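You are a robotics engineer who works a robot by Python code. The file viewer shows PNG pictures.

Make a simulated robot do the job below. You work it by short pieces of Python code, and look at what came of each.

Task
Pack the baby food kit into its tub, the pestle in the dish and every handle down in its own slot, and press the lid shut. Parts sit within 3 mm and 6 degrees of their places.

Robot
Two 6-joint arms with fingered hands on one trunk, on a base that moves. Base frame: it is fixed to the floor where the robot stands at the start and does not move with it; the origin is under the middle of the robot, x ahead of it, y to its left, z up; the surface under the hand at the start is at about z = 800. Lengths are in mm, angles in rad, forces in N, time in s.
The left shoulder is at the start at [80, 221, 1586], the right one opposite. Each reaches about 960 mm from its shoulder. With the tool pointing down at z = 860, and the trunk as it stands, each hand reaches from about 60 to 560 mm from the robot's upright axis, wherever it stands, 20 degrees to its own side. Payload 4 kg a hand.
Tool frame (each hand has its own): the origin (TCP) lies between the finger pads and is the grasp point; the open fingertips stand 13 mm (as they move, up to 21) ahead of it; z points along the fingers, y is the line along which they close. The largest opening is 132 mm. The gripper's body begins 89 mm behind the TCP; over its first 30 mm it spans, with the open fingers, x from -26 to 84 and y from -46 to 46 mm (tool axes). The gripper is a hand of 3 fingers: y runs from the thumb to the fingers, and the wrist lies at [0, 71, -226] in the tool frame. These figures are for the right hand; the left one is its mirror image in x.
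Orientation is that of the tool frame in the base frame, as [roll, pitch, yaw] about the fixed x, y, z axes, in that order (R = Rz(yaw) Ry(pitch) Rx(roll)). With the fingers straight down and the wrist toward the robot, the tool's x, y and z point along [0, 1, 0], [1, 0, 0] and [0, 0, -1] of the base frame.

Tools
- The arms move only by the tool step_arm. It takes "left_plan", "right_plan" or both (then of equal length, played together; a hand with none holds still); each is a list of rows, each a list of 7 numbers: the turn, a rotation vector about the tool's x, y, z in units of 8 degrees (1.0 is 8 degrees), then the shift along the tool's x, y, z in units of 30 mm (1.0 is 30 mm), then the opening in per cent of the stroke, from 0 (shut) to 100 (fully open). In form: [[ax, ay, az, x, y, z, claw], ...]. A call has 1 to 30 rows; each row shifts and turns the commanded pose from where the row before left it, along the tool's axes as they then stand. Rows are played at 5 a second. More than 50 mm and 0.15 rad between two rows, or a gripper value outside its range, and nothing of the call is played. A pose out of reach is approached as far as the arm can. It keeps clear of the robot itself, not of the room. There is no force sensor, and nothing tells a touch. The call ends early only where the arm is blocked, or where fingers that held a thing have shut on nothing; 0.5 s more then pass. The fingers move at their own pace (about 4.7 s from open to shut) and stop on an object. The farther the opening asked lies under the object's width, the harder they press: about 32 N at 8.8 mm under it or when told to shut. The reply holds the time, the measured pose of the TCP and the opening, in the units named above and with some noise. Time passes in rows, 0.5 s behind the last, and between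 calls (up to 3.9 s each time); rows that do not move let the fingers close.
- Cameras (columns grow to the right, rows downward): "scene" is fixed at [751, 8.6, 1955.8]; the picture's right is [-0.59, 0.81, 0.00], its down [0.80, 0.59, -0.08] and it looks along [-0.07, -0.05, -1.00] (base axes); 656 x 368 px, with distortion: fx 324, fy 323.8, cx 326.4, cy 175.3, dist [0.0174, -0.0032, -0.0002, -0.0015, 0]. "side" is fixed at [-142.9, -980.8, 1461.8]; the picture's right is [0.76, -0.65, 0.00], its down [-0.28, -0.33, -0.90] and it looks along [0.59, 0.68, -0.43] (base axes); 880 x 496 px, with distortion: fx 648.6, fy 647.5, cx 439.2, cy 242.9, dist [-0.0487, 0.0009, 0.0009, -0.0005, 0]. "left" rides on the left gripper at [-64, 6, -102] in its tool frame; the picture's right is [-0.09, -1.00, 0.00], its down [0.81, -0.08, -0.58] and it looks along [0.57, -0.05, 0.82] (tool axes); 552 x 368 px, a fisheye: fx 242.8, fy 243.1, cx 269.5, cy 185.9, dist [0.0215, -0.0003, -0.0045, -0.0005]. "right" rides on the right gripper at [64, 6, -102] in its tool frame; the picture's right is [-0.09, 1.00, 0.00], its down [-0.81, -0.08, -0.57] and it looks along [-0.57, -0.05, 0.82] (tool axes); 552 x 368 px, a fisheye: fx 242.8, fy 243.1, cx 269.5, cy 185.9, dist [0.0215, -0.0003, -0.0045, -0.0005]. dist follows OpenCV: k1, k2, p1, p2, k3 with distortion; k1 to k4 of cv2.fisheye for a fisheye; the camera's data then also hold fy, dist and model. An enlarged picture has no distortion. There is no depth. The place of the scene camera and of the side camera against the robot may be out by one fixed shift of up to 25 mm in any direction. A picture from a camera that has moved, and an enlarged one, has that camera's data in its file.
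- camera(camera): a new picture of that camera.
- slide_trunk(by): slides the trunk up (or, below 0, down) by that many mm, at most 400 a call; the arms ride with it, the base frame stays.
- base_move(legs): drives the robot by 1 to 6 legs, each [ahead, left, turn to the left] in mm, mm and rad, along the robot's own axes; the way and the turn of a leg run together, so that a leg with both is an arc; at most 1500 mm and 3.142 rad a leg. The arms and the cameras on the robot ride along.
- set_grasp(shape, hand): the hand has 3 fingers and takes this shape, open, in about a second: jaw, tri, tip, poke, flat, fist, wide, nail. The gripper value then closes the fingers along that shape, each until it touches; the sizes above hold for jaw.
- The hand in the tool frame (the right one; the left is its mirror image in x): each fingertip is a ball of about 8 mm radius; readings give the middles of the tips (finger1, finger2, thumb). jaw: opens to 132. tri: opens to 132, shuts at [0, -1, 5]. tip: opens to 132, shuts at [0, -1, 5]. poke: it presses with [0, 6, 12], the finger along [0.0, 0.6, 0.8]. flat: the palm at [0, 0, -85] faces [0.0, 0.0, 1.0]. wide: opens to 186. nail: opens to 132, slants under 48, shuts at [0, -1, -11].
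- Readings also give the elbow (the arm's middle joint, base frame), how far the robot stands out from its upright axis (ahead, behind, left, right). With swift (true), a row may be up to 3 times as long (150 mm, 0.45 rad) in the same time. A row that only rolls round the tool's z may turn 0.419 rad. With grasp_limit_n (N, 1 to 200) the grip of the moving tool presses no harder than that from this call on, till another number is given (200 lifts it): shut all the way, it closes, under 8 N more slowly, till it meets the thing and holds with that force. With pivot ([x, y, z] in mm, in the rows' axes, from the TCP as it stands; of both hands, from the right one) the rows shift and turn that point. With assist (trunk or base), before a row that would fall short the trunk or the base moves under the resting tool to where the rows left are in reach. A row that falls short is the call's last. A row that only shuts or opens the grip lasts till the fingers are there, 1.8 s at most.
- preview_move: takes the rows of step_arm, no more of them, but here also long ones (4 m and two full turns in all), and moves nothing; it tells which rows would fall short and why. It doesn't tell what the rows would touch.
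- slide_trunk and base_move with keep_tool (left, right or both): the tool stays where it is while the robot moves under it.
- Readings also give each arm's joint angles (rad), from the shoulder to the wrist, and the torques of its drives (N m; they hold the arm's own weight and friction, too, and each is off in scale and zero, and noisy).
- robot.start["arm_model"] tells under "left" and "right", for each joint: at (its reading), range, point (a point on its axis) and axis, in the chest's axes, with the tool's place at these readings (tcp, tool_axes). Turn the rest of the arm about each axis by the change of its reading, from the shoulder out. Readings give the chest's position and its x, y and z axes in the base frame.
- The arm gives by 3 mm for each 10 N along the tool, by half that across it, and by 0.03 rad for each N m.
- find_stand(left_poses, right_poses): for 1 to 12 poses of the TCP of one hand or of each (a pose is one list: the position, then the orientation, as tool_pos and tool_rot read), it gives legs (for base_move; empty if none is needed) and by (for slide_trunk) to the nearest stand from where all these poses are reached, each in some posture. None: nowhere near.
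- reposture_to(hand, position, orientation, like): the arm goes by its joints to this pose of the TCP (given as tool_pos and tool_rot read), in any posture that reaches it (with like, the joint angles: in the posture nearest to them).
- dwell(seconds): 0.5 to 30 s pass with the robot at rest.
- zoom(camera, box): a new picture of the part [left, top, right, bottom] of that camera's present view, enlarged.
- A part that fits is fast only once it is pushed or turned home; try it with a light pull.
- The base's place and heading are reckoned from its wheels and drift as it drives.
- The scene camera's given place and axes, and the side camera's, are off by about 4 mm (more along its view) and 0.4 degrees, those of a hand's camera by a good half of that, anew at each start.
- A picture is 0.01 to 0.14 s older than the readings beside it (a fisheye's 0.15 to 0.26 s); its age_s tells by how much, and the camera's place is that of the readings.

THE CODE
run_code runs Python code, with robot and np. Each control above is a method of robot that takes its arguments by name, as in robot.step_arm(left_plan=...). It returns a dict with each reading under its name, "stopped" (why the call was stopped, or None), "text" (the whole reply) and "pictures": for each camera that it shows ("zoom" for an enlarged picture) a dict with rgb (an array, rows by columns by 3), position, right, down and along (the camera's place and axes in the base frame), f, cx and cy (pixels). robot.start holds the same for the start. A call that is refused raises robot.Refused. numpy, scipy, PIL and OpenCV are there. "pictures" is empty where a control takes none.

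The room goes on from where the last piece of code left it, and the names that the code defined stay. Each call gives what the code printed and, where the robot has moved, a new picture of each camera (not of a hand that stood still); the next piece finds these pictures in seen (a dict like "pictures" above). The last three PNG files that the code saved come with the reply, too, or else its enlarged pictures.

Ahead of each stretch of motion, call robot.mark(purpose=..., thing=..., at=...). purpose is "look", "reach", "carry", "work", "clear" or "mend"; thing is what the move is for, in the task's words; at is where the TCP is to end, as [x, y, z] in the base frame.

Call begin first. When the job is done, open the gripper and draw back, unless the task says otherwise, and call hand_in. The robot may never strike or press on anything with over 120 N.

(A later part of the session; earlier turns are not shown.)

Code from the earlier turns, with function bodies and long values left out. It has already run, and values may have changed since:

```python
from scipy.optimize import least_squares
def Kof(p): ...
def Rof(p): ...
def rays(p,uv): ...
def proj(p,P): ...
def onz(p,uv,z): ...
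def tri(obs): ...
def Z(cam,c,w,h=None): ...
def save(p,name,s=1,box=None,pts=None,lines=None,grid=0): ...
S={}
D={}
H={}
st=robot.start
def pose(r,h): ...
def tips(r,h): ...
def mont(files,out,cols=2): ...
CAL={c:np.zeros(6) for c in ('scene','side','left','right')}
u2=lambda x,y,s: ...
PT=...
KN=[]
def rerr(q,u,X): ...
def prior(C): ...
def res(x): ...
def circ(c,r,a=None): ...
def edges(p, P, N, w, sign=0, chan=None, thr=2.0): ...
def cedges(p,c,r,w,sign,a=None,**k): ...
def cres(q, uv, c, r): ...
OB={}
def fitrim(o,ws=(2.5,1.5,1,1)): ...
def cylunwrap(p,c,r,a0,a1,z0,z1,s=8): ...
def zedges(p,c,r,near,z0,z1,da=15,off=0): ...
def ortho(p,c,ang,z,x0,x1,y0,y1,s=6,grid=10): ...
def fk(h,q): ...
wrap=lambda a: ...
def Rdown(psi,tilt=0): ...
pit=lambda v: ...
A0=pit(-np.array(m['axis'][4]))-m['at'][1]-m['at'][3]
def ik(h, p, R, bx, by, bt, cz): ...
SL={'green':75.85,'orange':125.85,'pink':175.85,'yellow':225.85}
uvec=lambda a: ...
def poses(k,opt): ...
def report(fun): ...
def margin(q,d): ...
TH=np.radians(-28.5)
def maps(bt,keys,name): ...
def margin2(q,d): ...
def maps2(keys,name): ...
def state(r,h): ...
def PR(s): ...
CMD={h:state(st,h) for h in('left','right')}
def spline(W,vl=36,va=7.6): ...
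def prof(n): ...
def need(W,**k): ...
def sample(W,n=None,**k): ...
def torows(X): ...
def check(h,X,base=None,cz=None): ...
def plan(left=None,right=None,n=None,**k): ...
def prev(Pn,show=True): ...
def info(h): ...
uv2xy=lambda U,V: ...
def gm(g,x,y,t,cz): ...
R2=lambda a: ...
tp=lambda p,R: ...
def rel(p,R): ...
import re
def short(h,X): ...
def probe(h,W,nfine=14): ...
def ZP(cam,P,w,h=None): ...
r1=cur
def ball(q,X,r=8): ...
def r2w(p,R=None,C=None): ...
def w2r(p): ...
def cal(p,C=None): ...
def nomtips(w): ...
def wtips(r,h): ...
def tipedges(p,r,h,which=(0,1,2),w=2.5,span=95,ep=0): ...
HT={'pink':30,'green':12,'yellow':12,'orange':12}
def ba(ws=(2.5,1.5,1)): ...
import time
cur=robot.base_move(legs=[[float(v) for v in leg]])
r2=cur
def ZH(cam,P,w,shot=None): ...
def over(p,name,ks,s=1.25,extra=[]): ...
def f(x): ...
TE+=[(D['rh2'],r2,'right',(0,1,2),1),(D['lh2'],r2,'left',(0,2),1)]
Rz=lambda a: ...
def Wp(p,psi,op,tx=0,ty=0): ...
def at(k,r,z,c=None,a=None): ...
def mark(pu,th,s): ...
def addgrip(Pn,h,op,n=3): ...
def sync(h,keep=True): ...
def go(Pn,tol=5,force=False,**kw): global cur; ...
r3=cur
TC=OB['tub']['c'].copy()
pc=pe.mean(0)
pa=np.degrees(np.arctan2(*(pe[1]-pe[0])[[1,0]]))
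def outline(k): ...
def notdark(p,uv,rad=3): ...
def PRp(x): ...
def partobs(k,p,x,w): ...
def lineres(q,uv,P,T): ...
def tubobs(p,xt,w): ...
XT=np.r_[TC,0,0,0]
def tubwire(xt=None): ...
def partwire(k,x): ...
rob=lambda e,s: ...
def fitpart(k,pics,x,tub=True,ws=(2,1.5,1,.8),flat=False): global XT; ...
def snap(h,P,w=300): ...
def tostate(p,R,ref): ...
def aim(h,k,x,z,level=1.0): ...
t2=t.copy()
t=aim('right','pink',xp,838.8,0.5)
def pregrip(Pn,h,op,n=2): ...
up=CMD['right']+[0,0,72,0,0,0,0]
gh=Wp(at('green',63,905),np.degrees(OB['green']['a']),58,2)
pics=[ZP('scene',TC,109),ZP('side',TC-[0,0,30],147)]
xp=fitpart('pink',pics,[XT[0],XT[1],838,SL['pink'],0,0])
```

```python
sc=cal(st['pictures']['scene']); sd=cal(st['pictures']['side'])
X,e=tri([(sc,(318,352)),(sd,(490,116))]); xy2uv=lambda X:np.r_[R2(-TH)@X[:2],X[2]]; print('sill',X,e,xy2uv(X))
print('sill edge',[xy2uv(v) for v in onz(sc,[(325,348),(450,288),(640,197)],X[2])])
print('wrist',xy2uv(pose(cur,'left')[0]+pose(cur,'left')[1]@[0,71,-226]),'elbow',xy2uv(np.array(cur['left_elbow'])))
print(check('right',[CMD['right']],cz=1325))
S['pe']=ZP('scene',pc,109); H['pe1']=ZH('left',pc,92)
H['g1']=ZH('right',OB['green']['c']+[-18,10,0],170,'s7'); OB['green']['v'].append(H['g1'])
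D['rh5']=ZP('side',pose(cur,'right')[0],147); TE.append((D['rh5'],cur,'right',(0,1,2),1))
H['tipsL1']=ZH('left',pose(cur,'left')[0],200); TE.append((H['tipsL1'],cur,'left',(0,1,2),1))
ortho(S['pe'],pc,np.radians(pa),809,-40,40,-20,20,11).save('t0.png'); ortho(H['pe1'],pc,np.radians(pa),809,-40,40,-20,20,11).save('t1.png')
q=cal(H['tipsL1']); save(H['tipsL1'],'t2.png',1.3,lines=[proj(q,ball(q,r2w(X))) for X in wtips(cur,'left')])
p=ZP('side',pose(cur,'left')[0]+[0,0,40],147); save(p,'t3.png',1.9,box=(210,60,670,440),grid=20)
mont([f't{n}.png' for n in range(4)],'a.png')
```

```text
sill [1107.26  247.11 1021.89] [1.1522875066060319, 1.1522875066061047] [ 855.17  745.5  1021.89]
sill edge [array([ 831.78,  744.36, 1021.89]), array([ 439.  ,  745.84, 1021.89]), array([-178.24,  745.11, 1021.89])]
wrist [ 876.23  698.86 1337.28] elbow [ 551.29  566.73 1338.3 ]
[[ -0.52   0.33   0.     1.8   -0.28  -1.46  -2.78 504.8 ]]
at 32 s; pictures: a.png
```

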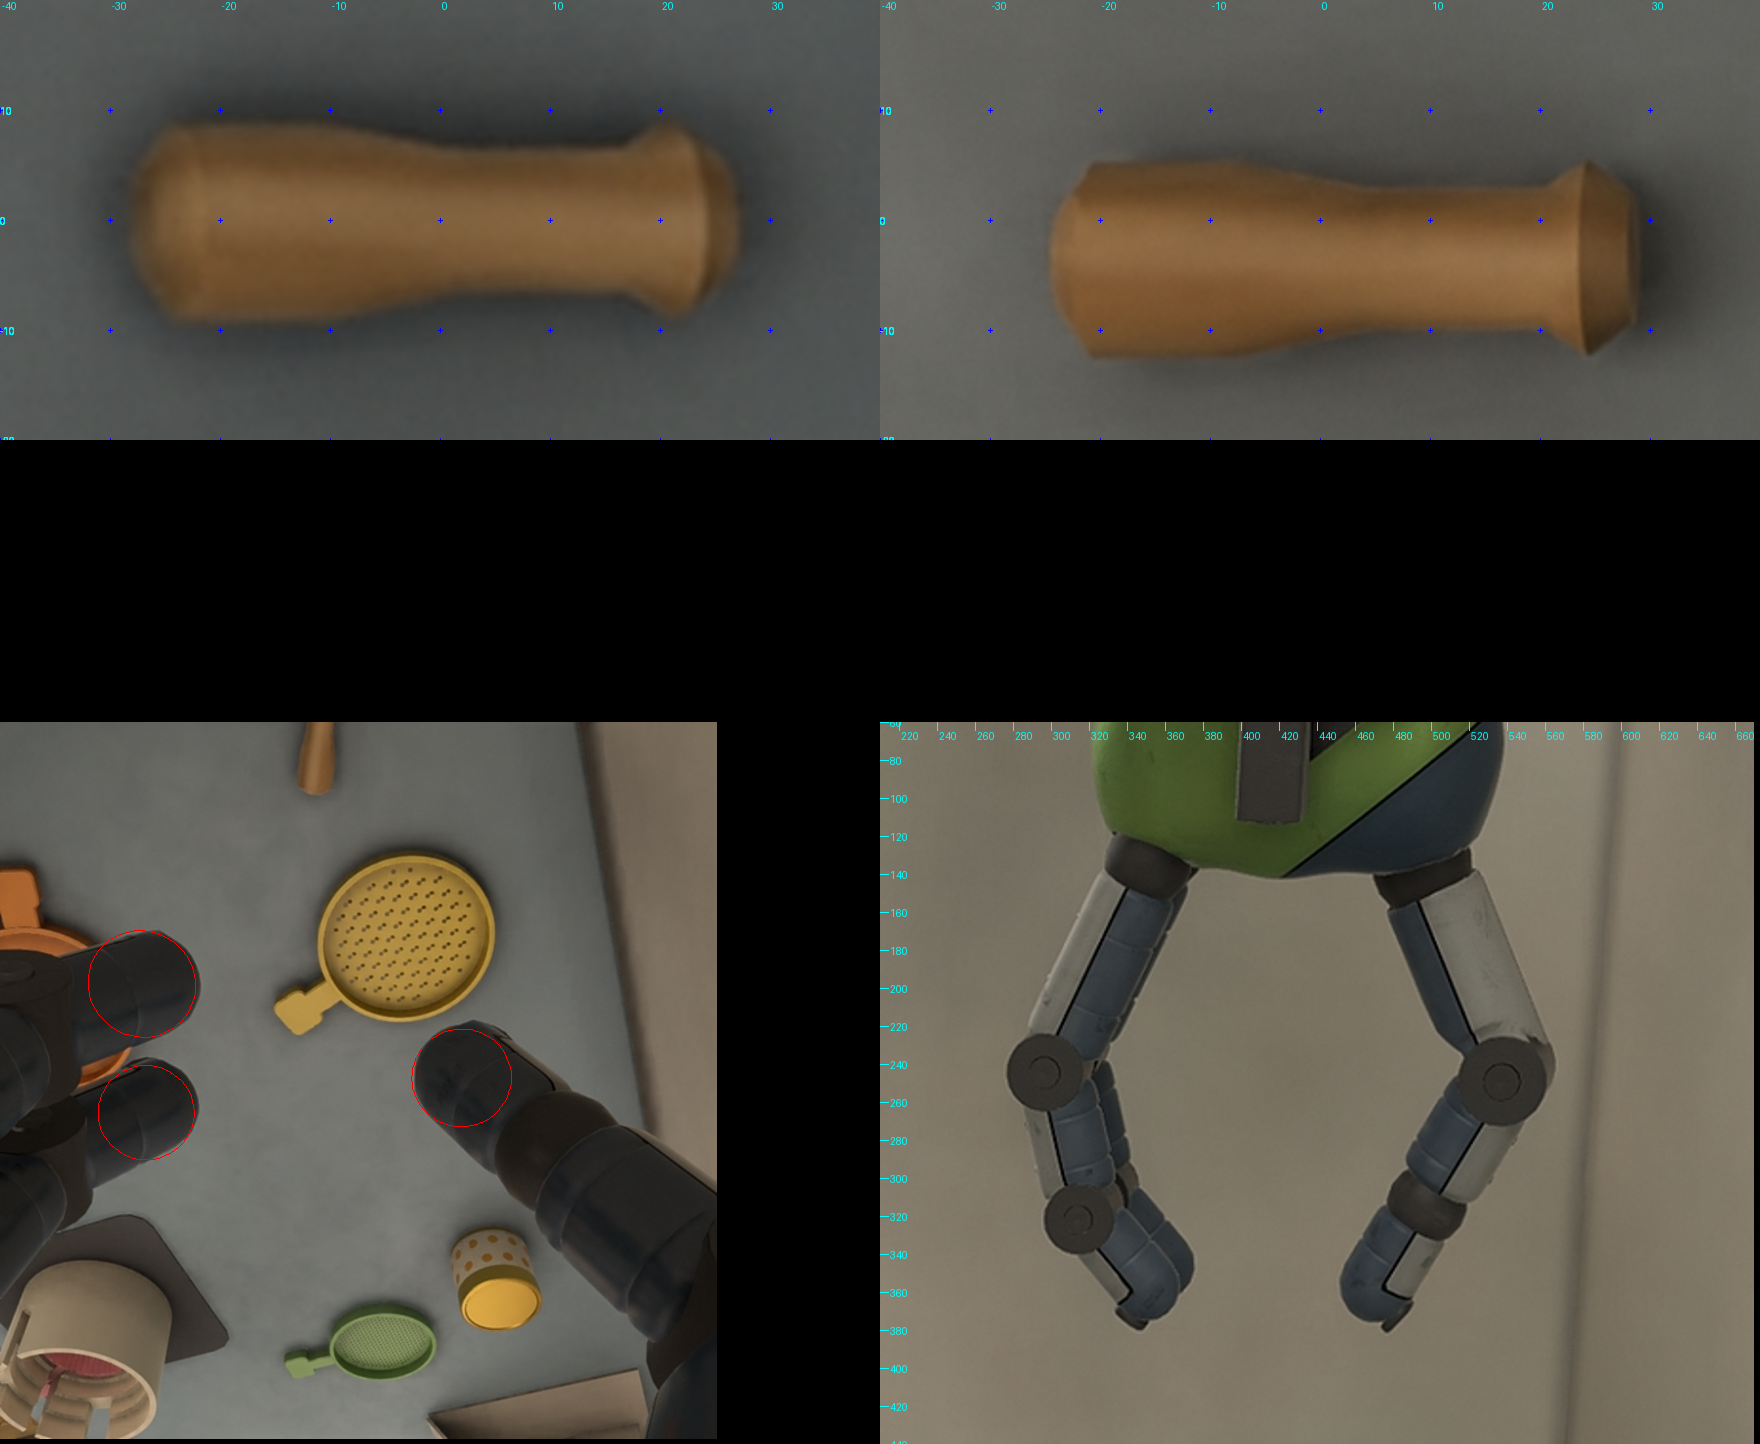

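```python
def drum(h,s,q=None,r=36,hl=47,cz=None):
    p,R=r2w(*PR(s)); w=p+R@[0,70.6,-225.7]; a=R@[0,-0.6428,0.766]; Q=check(h,[s],cz=cz)[0]
    az=cur['robot x, y, heading'][2]+CAL['base'][2]/1000+Q[0]*(1 if h=='left' else -1); fp=Q[1]+Q[3]+A0
    f=np.array([np.cos(az)*np.cos(fp),np.sin(az)*np.cos(fp),np.sin(fp)]); n=np.cross(a,f); n/=np.linalg.norm(n); b=np.cross(n,f); t=np.linspace(0,2*np.pi,41)[:,None]
    return [w+sg*hl*n+r*(np.cos(t)*f+np.sin(t)*b) for sg in(1,-1)]+[w-d*f+rr*(np.cos(t)*n+np.sin(t)*b) for d,rr in((60,50),(120,40))]
L=drum('right',state(cur,'right')); wc=np.mean(L[:2],(0,1))
p=ZP('scene',wc,109); over(p,'t0.png',[],1.3,L); p=ZP('side',wc,147); over(p,'t1.png',[],1,L)
sl=lambda v,z:np.array([np.r_[uv2xy(u,vv),z] for u,vv in((600,v),(865,v),(865,v+60))])
p=ZP('scene',X,109); over(p,'t2.png',[],1.3,[sl(745,1022)]); p=ZP('side',X,147); over(p,'t3.png',[],1,[sl(745,1022),sl(745,1000),sl(745,1040)])
p=ZH('left',X,150); over(p,'t4.png',[],.9,[sl(745,1022),sl(745,1040)])
mont([f't{n}.png' for n in range(5)],'a.png')
for dps,tx,ty in[(0,0,0),(12,-1,4),(12,-1,-4),(8,-1,-6),(8,-1,6),(15,0,-5)]:
    s=Wp([pc[0],pc[1],815],pa+90+dps,34,tx,ty); A=np.array([xy2uv(v) for v in np.concatenate(drum('left',s,cz=1325))])
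    print(dps,tx,ty,A[A[:,1].argmax()],A[A[:,2]<1040][:,1].max(),check('left',[s],cz=1325))
```

```text
0 0 0 [ 872.1   756.69 1039.33] 756.6949919555168 [[  0.48   0.79   0.     0.76   0.57  -1.13   2.14 694.09]]
12 -1 4 [ 874.85  757.12 1043.27] 757.0737526168476 [[  0.47   0.8    0.     0.74   0.51  -1.07   2.37 696.19]]
12 -1 -4 [ 873.32  726.01 1048.72] 724.2568950917548 [[  0.43   0.72   0.     0.9    0.38  -1.04   2.4  678.97]]
8 -1 -6 [ 871.17  723.42 1047.41] 722.5380319057418 [[  0.43   0.7    0.     0.92   0.4   -1.05   2.32 676.47]]
8 -1 6 [ 878.87  768.59 1037.74] 768.587418958296 [[  0.49   0.86   0.     0.64   0.58  -1.09   2.27 704.84]]
15 0 -5 [ 868.89  719.07 1049.74] 717.8150109996792 [[  0.43   0.69   0.     0.94   0.34  -1.01   2.46 673.52]]
at 32 s; pictures: a.png
```

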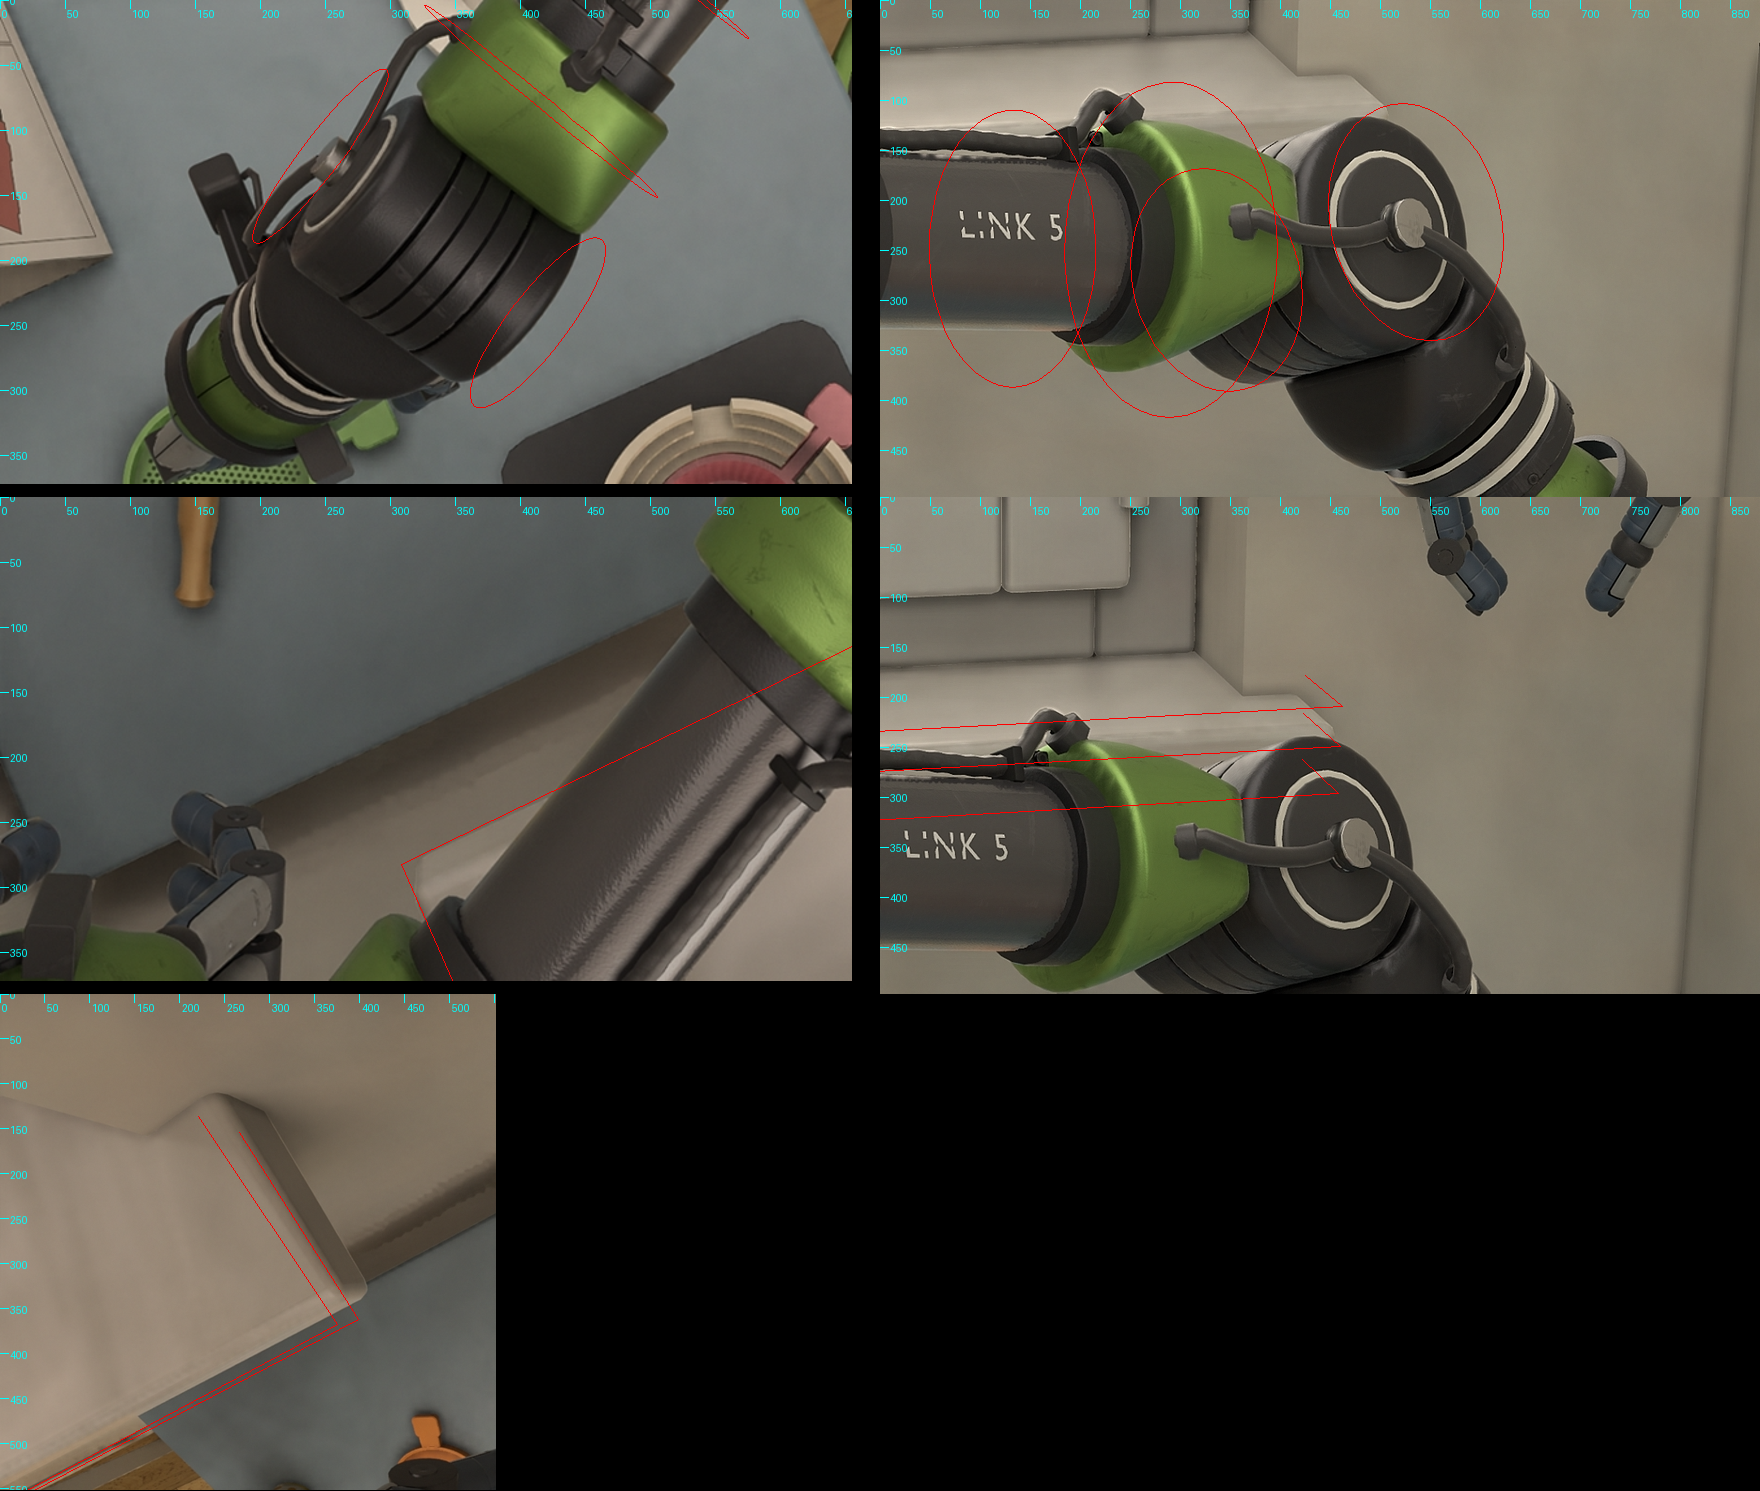

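```python
mark('reach','pestle',Wp([pc[0],pc[1],815],0,0))
cur=robot.slide_trunk(by=-225,keep_tool='right'); print(cur['text'])
def cmdtips(h):
    t=robot.preview_move(**{h+'_plan':[[0,0,0,0,0,0,float(CMD[h][6]/1.32)]]})['text']
    return np.array(eval(re.search(h+r' fingertips at the last pose.*?: (\[\[.*?\]\])',t).group(1)))
def sync2(h):
    sync(h); d=(cmdtips(h)-tips(cur,h)).mean(0); print(h,'cmd-meas',d); CMD[h][:3]+=d
old=CMD['right'].copy(); sync2('left'); sync2('right'); print(CMD['right']-old)
```

```text
time_s: 36.3
left_tool_pos: [1140.9, 135.8, 887.1]
left_tool_rot: [3.141, -0.004, -2.556]
left_gripper_width: 34.8
left_shape: jaw
left_fingertips: [[-12.2, 26.2, 5.3], [11.9, 25.5, 4.5], [0.2, -26.1, 3.7]]
left_joint angles: [0.478, 0.757, 0.0, 0.925, 0.552, -1.236, 2.203]
left_joint torques: [1.54, 20.84, 1.05, 6.55, 0.63, 0.41, -0.06]
left_elbow: [757.1, 231.8, 1113.5]
right_tool_pos: [762.7, -175.3, 905.9]
right_tool_rot: [-3.109, -0.003, -2.072]
right_gripper_width: 57.0
right_shape: jaw
right_fingertips: [[12.1, 36.7, 4.7], [-11.4, 36.6, 5.4], [0.5, -37.6, 3.4]]
right_joint angles: [-0.511, 0.283, 0.0, 1.752, -0.284, -1.354, -2.759]
right_joint torques: [-1.58, 12.39, 0.72, 7.12, -0.28, 0.45, 0.05]
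right_elbow: [369.0, -111.1, 1012.0]
trunk travel left (down, up): [-613.0, 227.0]
robot x, y, heading: [281.5, 126.0, -0.591]
stands out: [773.0, 290.0, 575.0, 317.0]
chest position: [288.6, 126.0, 1361.7]
chest axes: [[0.8302, -0.5575, -0.003], [0.5575, 0.8302, -0.0013], [0.0032, -0.0006, 1.0]]
left cmd-meas [ 0.47  0.08 -1.27]
right cmd-meas [-0.87  0.35 -0.68]
[ 0.17  0.93  0.22  0.18 -0.13  0.17  0.  ]
at 36 s; pictures: scene, left, side
```

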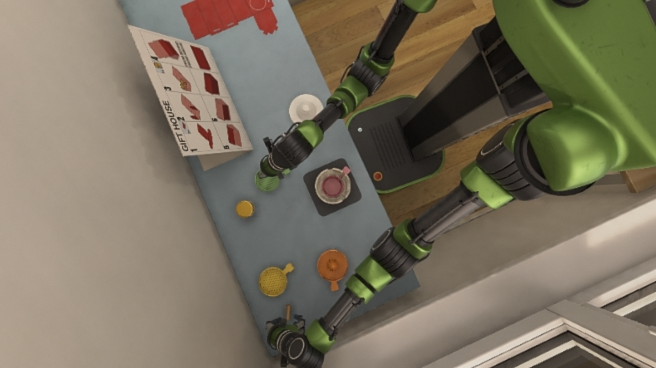

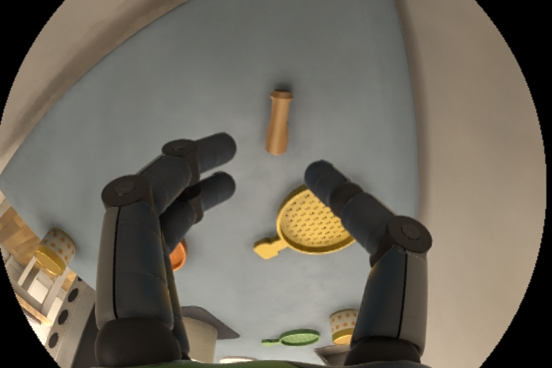

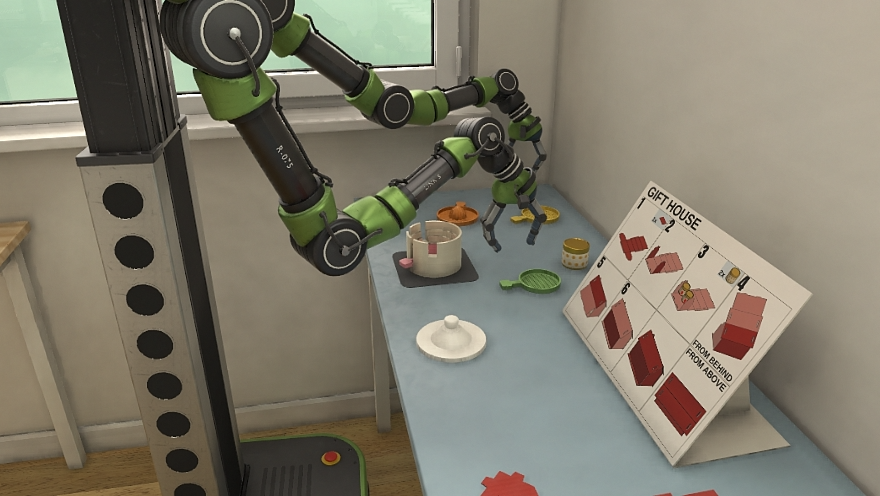

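```python
H['pe2']=ZH('left',pc,110,'s8'); H['y3']=ZH('left',OB['yellow']['c']+[-15,0,0],130,'s8'); OB['yellow']['v'].append(H['y3'])
H['tipsL1']['shot']=None
H['y4']=dict(H['tipsL1']); H['y4']['shot']='s9'; CAL['s9']=np.zeros(6); OB['yellow']['v'].append(H['y4'])
import inspect
src_note='shot priors widened'
def ba(ws=(2.5,1.5,1)):
  for w in ws:
    T_=sum([tipedges(p,r,h,wh,w+.5,ep=ep) for p,r,h,wh,ep in TE],[])
    for k,o in OB.items():
        o['E']=[(p,cedges(p,o['c'],o['ro'],w,-1),cedges(p,o['c'],o['ri'],w,1) if k!='lid' else np.zeros((0,2))) for p in o['v']]
    ck=list(CAL); x0=np.concatenate([CAL[c] for c in ck]+[np.r_[o['c'],o['ro'],o['ri']] for o in OB.values()]+[[7.8,8.4,800.2]])
    def unp(x):
        C={};i=0
        for c in ck: n=len(CAL[c]); C[c]=x[i:i+n]; i+=n
        return C,{k:x[i+5*j:i+5*j+5] for j,k in enumerate(OB)}
    def f(x):
        C,O=unp(x); r=[prior(C),C['base']/30,[(x[-3]-7.8)/.3,(x[-2]-8.4)/.3]]
        for c in ck:
            if c[0]=='s' and c[1].isdigit(): r.append(C[c]/[.7,.7,.7,1.5,1.5,1.5])
        for P,u,X,sg in KN: r.append(rerr(cal(P,C),u,X)/sg/1.5)
        for k,o in PT.items():
            oo=[(cal(p,C),u) for p,u in o]; X,_=tri(oo)
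            for q,u in oo: r.append(rerr(q,u,X)/0.8)
        for p,uv,X,th,ep in T_:
            if len(uv)==0: continue
            q=cal(p,C); e=np.linalg.norm(np.cross(rays(q,uv),(r2w(X,C=C) if ep else X)-q['position']),axis=1)-x[-2 if th else -3]
            r.append(rob(e,.6)*(.5 if p['cam'] in('left','right') else .2))
        for k,o in OB.items():
            y=O[k]; r.append([(y[4]-o['ri'])/10])
            if k in HT: r.append([(y[2]-HT[k]-x[-1])/0.25])
            for p,a,b in o['E']:
                q=cal(p,C); e=np.r_[cres(q,a,y[:3],y[3]),cres(q,b,y[:3],y[4])]; r.append(rob(e,.3)*(.25 if k!='lid' else .08))
        return np.concatenate(r)
    s=least_squares(f,x0,max_nfev=8,x_scale=1.0); C,O=unp(s.x); CAL.update(C)
    for k,y in O.items(): OB[k].update(c=y[:3].copy(),ro=y[3],ri=y[4])
  print(s.x[-3:]); [print(k,v) for k,v in CAL.items()]
  for k,o in OB.items(): print(k,o['c'],round(o['ro'],2),round(o['ri'],2))
t0=time.time(); ba((2.5,1.2)); print(time.time()-t0)
pe=onz(cal(S['yellow']),[(397,253),(392,351)],809.2); pc=pe.mean(0)-0.5*uvec(np.radians(pa)); print(pc)
ortho(S['pe'],pc,np.radians(pa),809.2,-40,40,-20,20,11).save('t0.png'); ortho(H['pe2'],pc,np.radians(pa),809.2,-40,40,-20,20,11).save('t1.png')
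mont(['t0.png','t1.png'],'a.png')
```

```text
[  7.69   8.67 799.85]
scene [ 9.97  9.71 18.74  3.97  0.67 -6.57]
side [13.34 10.91 13.35 -2.4   3.26 -0.85]
left [-0.43 -1.11  0.23  0.58 -2.24  3.09]
right [-1.04 -2.12  0.04 -2.25 -0.91  3.62]
base [-3.47  1.67 12.93]
s0 [ 0.28  0.28 -0.04 -0.63 -0.4   0.29]
s1 [-0.12 -0.25  0.05  0.38  0.08  0.31]
s2 [ 0.14 -0.23 -0.14  0.23 -0.14  0.36]
s3 [ 1.22 -0.53  0.15  0.33  0.94  0.29]
s4 [-0.64 -1.2  -0.03  1.37 -0.74  0.19]
s5 [-0.37 -1.06 -0.13  0.7  -0.19  0.42]
s6 [-0.63  1.54 -0.48 -1.02 -0.63 -0.51]
s7 [ 0.55  0.34  0.44 -0.43  0.64  0.05]
s8 [-0.51 -0.02 -0.05 -0.07 -0.51  0.11]
s9 [ 0.    0.31 -0.21 -0.7   0.05  0.07]
tub [699.23   1.25 884.95] 60.12 55.42
pink [ 439.75 -386.94  829.71] 39.22 36.13
green [ 817.37 -203.84  812.08] 44.46 41.43
yellow [1089.82   31.24  811.87] 49.41 46.32
orange [920.88 166.76 811.75] 54.37 51.32
lid [ 531.31 -242.6   808.73] 62.8 36.0
22.946784019470215
[1140.42  137.29  809.2 ]
at 36 s; pictures: a.png
```

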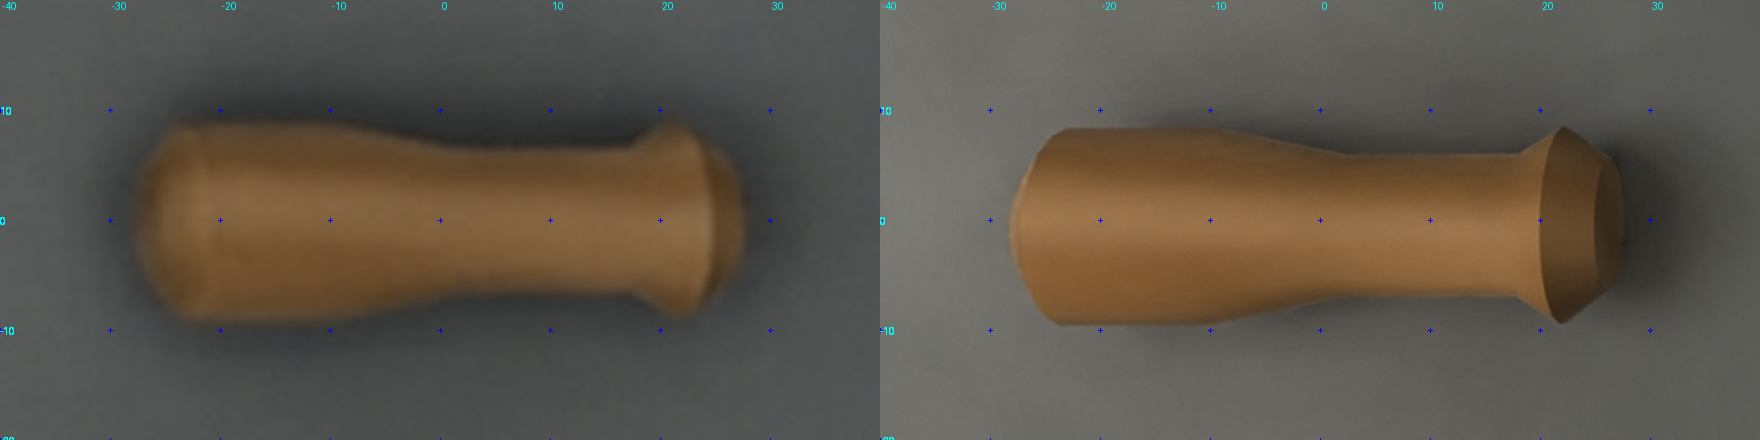

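```python
XT=np.r_[OB['tub']['c'],0.15,0,0]; TC=OB['tub']['c'].copy()
g=Wp([pc[0],pc[1],815],pa+99,34,-0.5,-3); g0=g+[0,0,22,0,0,0,0]
go(plan(left=[g+[0,0,40,-2,0,0.5,0],g0],vl=14))
p=ZH('left',pc,200); ortho(p,pc,np.radians(pa),809,-40,40,-20,20,11).save('t0.png')
L=drum('left',state(cur,'left')); wc=np.mean(L[:2],(0,1)); over(ZP('side',wc,147),'t1.png',[],1,L+[sl(750,1030)]); over(ZP('scene',wc-[60,0,0],109),'t2.png',[],1.3,L+[sl(750,1030)])
p=ZP('side',pc+[0,0,20],147); q=cal(p); over(p,'t3.png',[],1,[ball(q,r2w(X)) for X in wtips(cur,'left')]); mont([f't{n}.png' for n in range(4)],'a.png')
```

```text
left at [1145.5   129.5   837.7   132.5    -0.43   -3.04   34.8 ] err [-0.11 -0.36  0.7   0.02  0.07 -0.04] 
 tips [[-12.2, 26.2, 5.3], [11.9, 25.5, 4.5], [0.2, -26.1, 3.7]] q [0.442, 0.731, 0.0, 0.829, 0.45, -1.009, 2.311] tq [0.75, 20.64, 1.13, 6.57, 0.44, 0.46, -0.07] chest [288.6, 125.9, 1361.7]
at 38 s; pictures: scene, left, side, a.png
```

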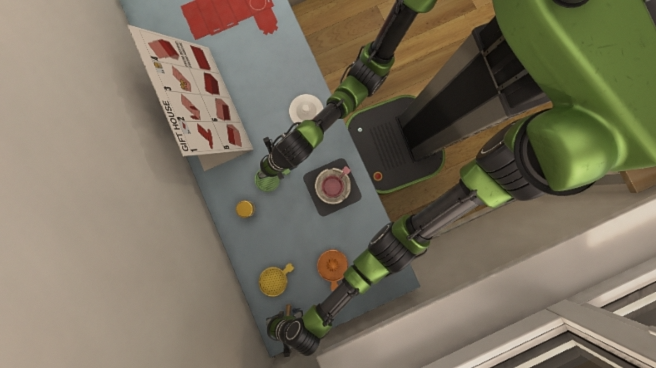

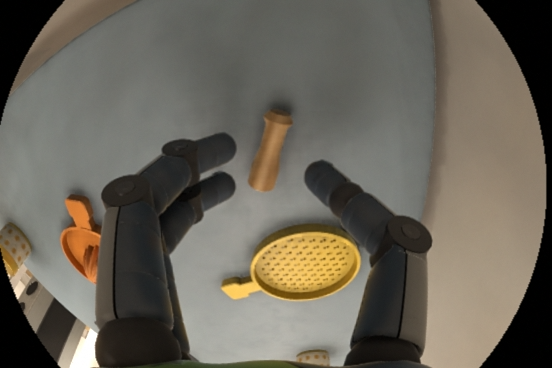

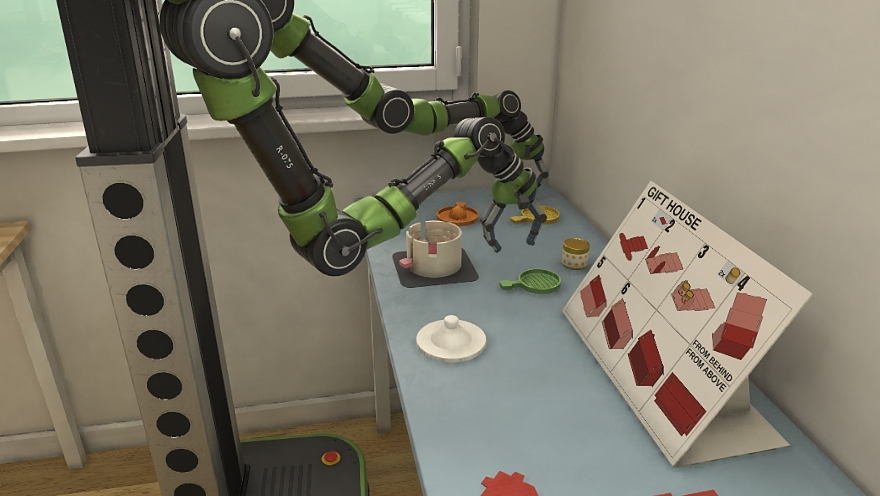

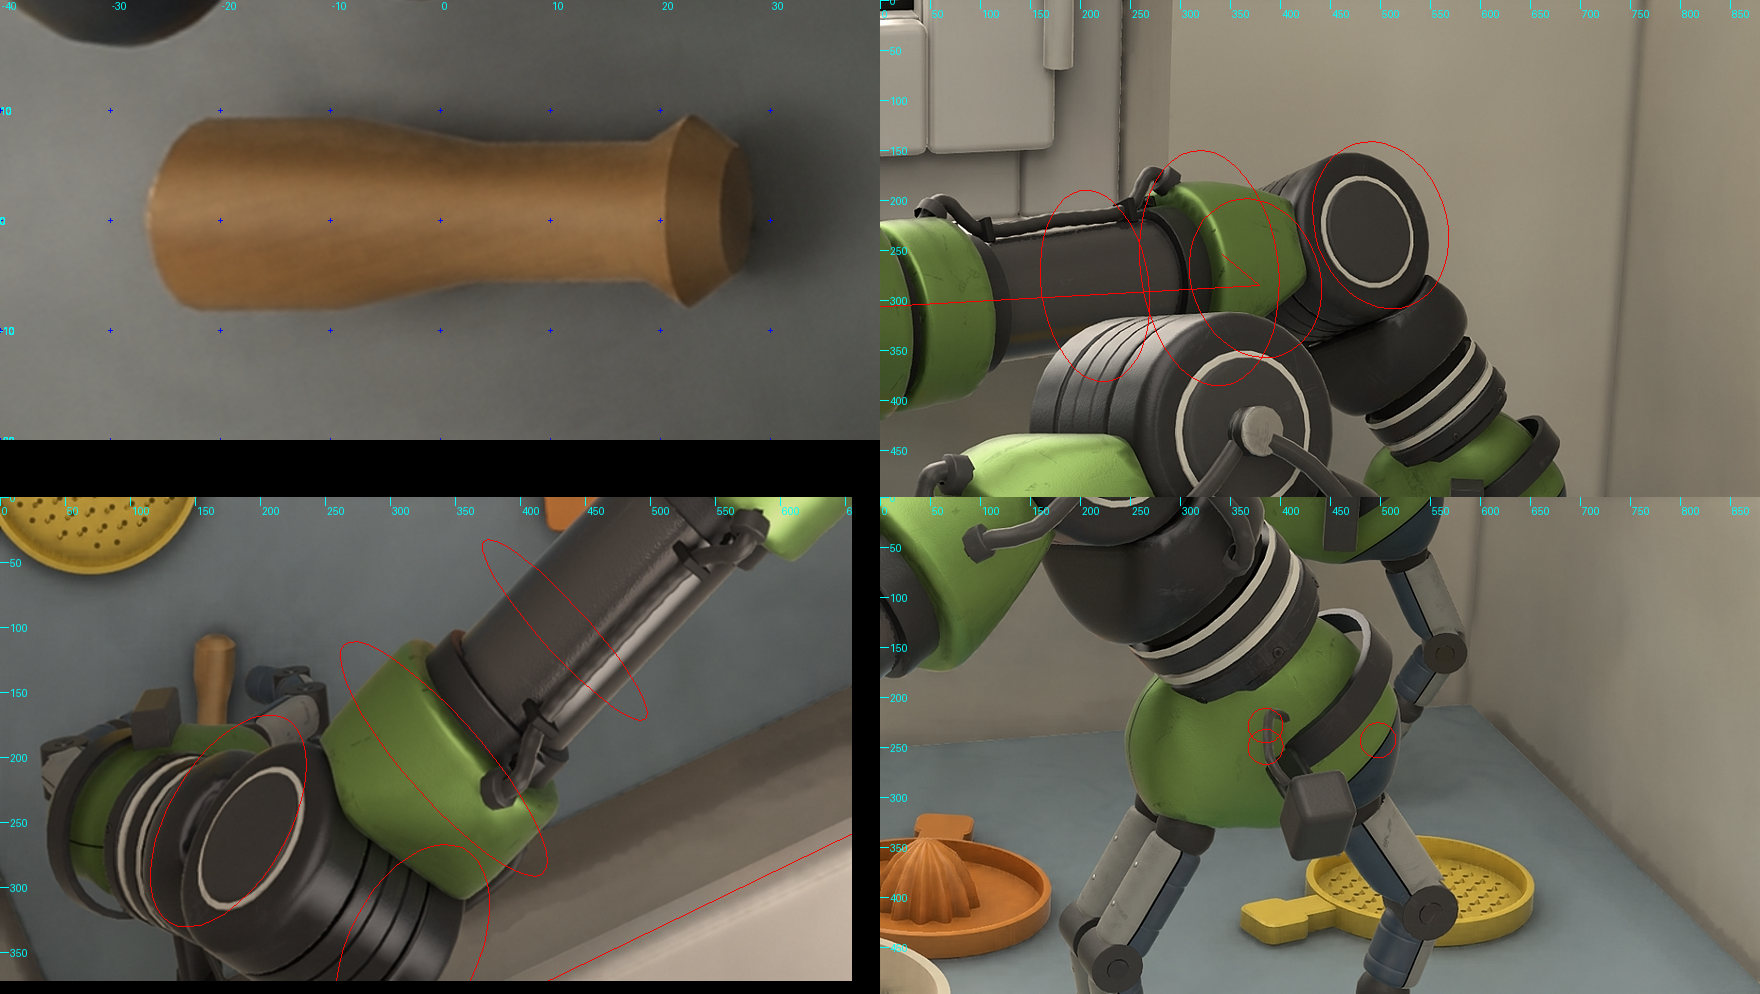

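```python
XP=lambda k:np.r_[OB[k]['c'],np.degrees(OB[k]['a']),0,0]
PROF=np.array([[-26,5.5],[-22.5,8.95],[-10,8.95],[2,6.5],[18,6.5],[22,8.95],[26,5.5]])
def pestleobs(p,c,R,w):
    q=cal(p); ax=R[:,0]; v=c-q['position']; n=np.cross(ax,v); n/=np.linalg.norm(n); O=[]
    for sg in(1,-1):
        for a,b in zip(PROF[1:4],PROF[2:5]):
            s=np.linspace(a,b,12)[1:-1]; P=c+s[:,:1]*ax+sg*s[:,1:]*n; uv,i=edges(p,P,np.tile(sg*n,(10,1)),w,-1,chan=(1,0,-1),thr=2)
            if len(i): T=P[-1]-P[0]; O.append((uv,P[i],np.tile(T/np.linalg.norm(T),(len(i),1))))
    return [np.concatenate(z) for z in zip(*O)]
def locate(h,items,ws=(2.5,1.5,1)):
    CAL['tmp']=np.zeros(6)
    for p,k in items: p['shot']='tmp'
    for w in ws:
        O=[]
        for p,k in items:
            if k=='pestle': O.append(pestleobs(p,pc*[1,1,0]+[0,0,808.9],Rz(np.radians(pa)),w))
            else:
                x=XT if k=='tub' else XP(k); c,R=PRp(x); o=tubobs(p,x,w) if k=='tub' else partobs(k,p,x,w); O.append((o[0],c+o[1]@R.T,o[2]@R.T))
        def f(y):
            C=dict(CAL); C['tmp']=y
            return np.concatenate([y/[1.5,1.5,1.5,2,2,2]]+[rob(lineres(cal(p,C),*o),.25)*.5 for (p,k),o in zip(items,O)])
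        CAL['tmp']=least_squares(f,CAL['tmp']).x
    p=items[0][0]; q1=cal(p); print([(k,len(o[0]),round(float(np.median(np.abs(lineres(cal(p_),*o)))),2)) for (p_,k),o in zip(items,O)],CAL['tmp'])
    del CAL['tmp']; q0=cal(p); t=r2w(pose(cur,h)[0]); t1=q1['position']+Rof(q1)@Rof(q0).T@(t-q0['position'])
    print('true tcp',t1,'true-reported',t1-t,'true-cmd',t1-r2w(CMD[h][:3])); return t1-r2w(CMD[h][:3])
d=locate('left',[(ZH('left',pc,160),'pestle'),(ZH('left',OB['yellow']['c']+[-15,0,0],160),'yellow')])
```

```text
[('pestle', 60, 0.07), ('yellow', 197, 0.22)] [ 0.03  2.03 -2.69  0.74  1.65  3.15]
true tcp [1140.36  136.61  841.01] true-reported [ 0.05 -0.32  3.31] true-cmd [-0.06 -0.68  4.01]
at 38 s; pictures: 176_zoom.png, 178_zoom.png
```

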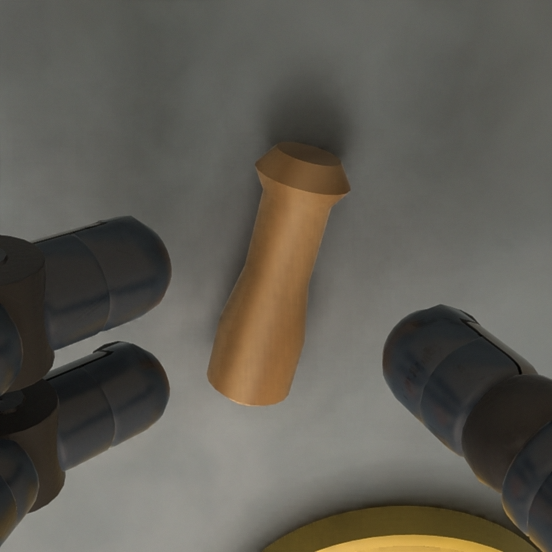

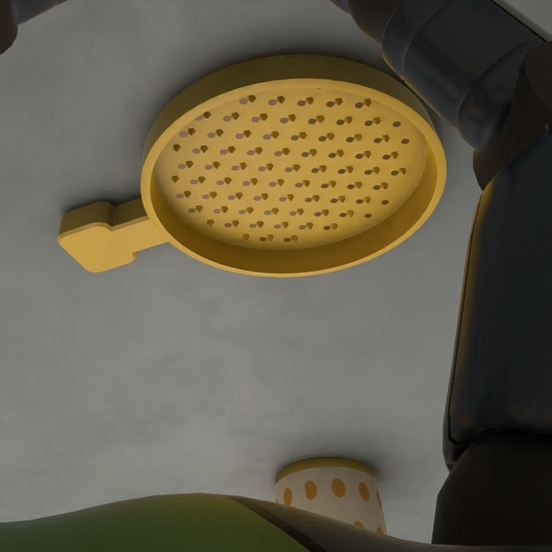

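```python
its=[(ZH('left',pc,160),'pestle'),(ZH('left',OB['yellow']['c']+[-15,0,0],160),'yellow'),(ZH('left',OB['orange']['c']+[15,15,0],110),'orange')]
for n,(p,k) in enumerate(its):
    if k=='pestle':
        t=np.linspace(0,2*np.pi,41); L=[pc*[1,1,0]+[0,0,808.9]+np.c_[np.full(41,s),r*np.cos(t),r*np.sin(t)]@Rz(np.radians(pa)).T for s,r in PROF]
    else: L=partwire(k,XP(k))
    over(p,f't{n}.png',[],1.5,L); print(p['position'],p['age_s'])
print(cur['left_tool_pos'],pose(cur,'left')[0]+pose(cur,'left')[1]@[-64,6,-102])
print(pose(st,'left')[1].T@(st['pictures']['left']['position']-pose(st,'left')[0]),pose(r2,'left')[1].T@(H['y2']['position']-pose(r2,'left')[0]),pose(cur,'left')[1].T@(p['position']-pose(cur,'left')[0]))
print(pose(st,'right')[1].T@(st['pictures']['right']['position']-pose(st,'right')[0]),pose(r1,'right')[1].T@(H['pink1']['position']-pose(r1,'right')[0]),pose(r2,'right')[1].T@(H['pink2']['position']-pose(r2,'right')[0]),pose(r3,'right')[1].T@(H['pink3']['position']-pose(r3,'right')[0]))
mont([f't{n}.png' for n in range(3)],'a.png')
d=locate('left',its)
```

```text
[1186.9  174.2  942. ] 0.223
[1186.9  174.2  942. ] 0.223
[1186.9  174.2  942. ] 0.223
[1145.5, 129.5, 837.7] [1185.11  172.87  942.99]
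[ -61.6     7.12 -103.01] [ -59.93    6.61 -101.36] [ -66.16    5.76 -100.9 ]
[  62.99    6.31 -102.92] [  63.33    6.42 -103.8 ] [  62.43    6.05 -103.03] [  62.71    6.12 -103.14]
[('pestle', 60, 0.1), ('yellow', 192, 0.24), ('orange', 76, 0.28)] [-0.06  1.93 -2.32 -0.2   2.32  3.08]
true tcp [1140.21  136.46  840.7 ] true-reported [-0.1  -0.48  3.  ] true-cmd [-0.21 -0.83  3.7 ]
at 38 s; pictures: a.png
```

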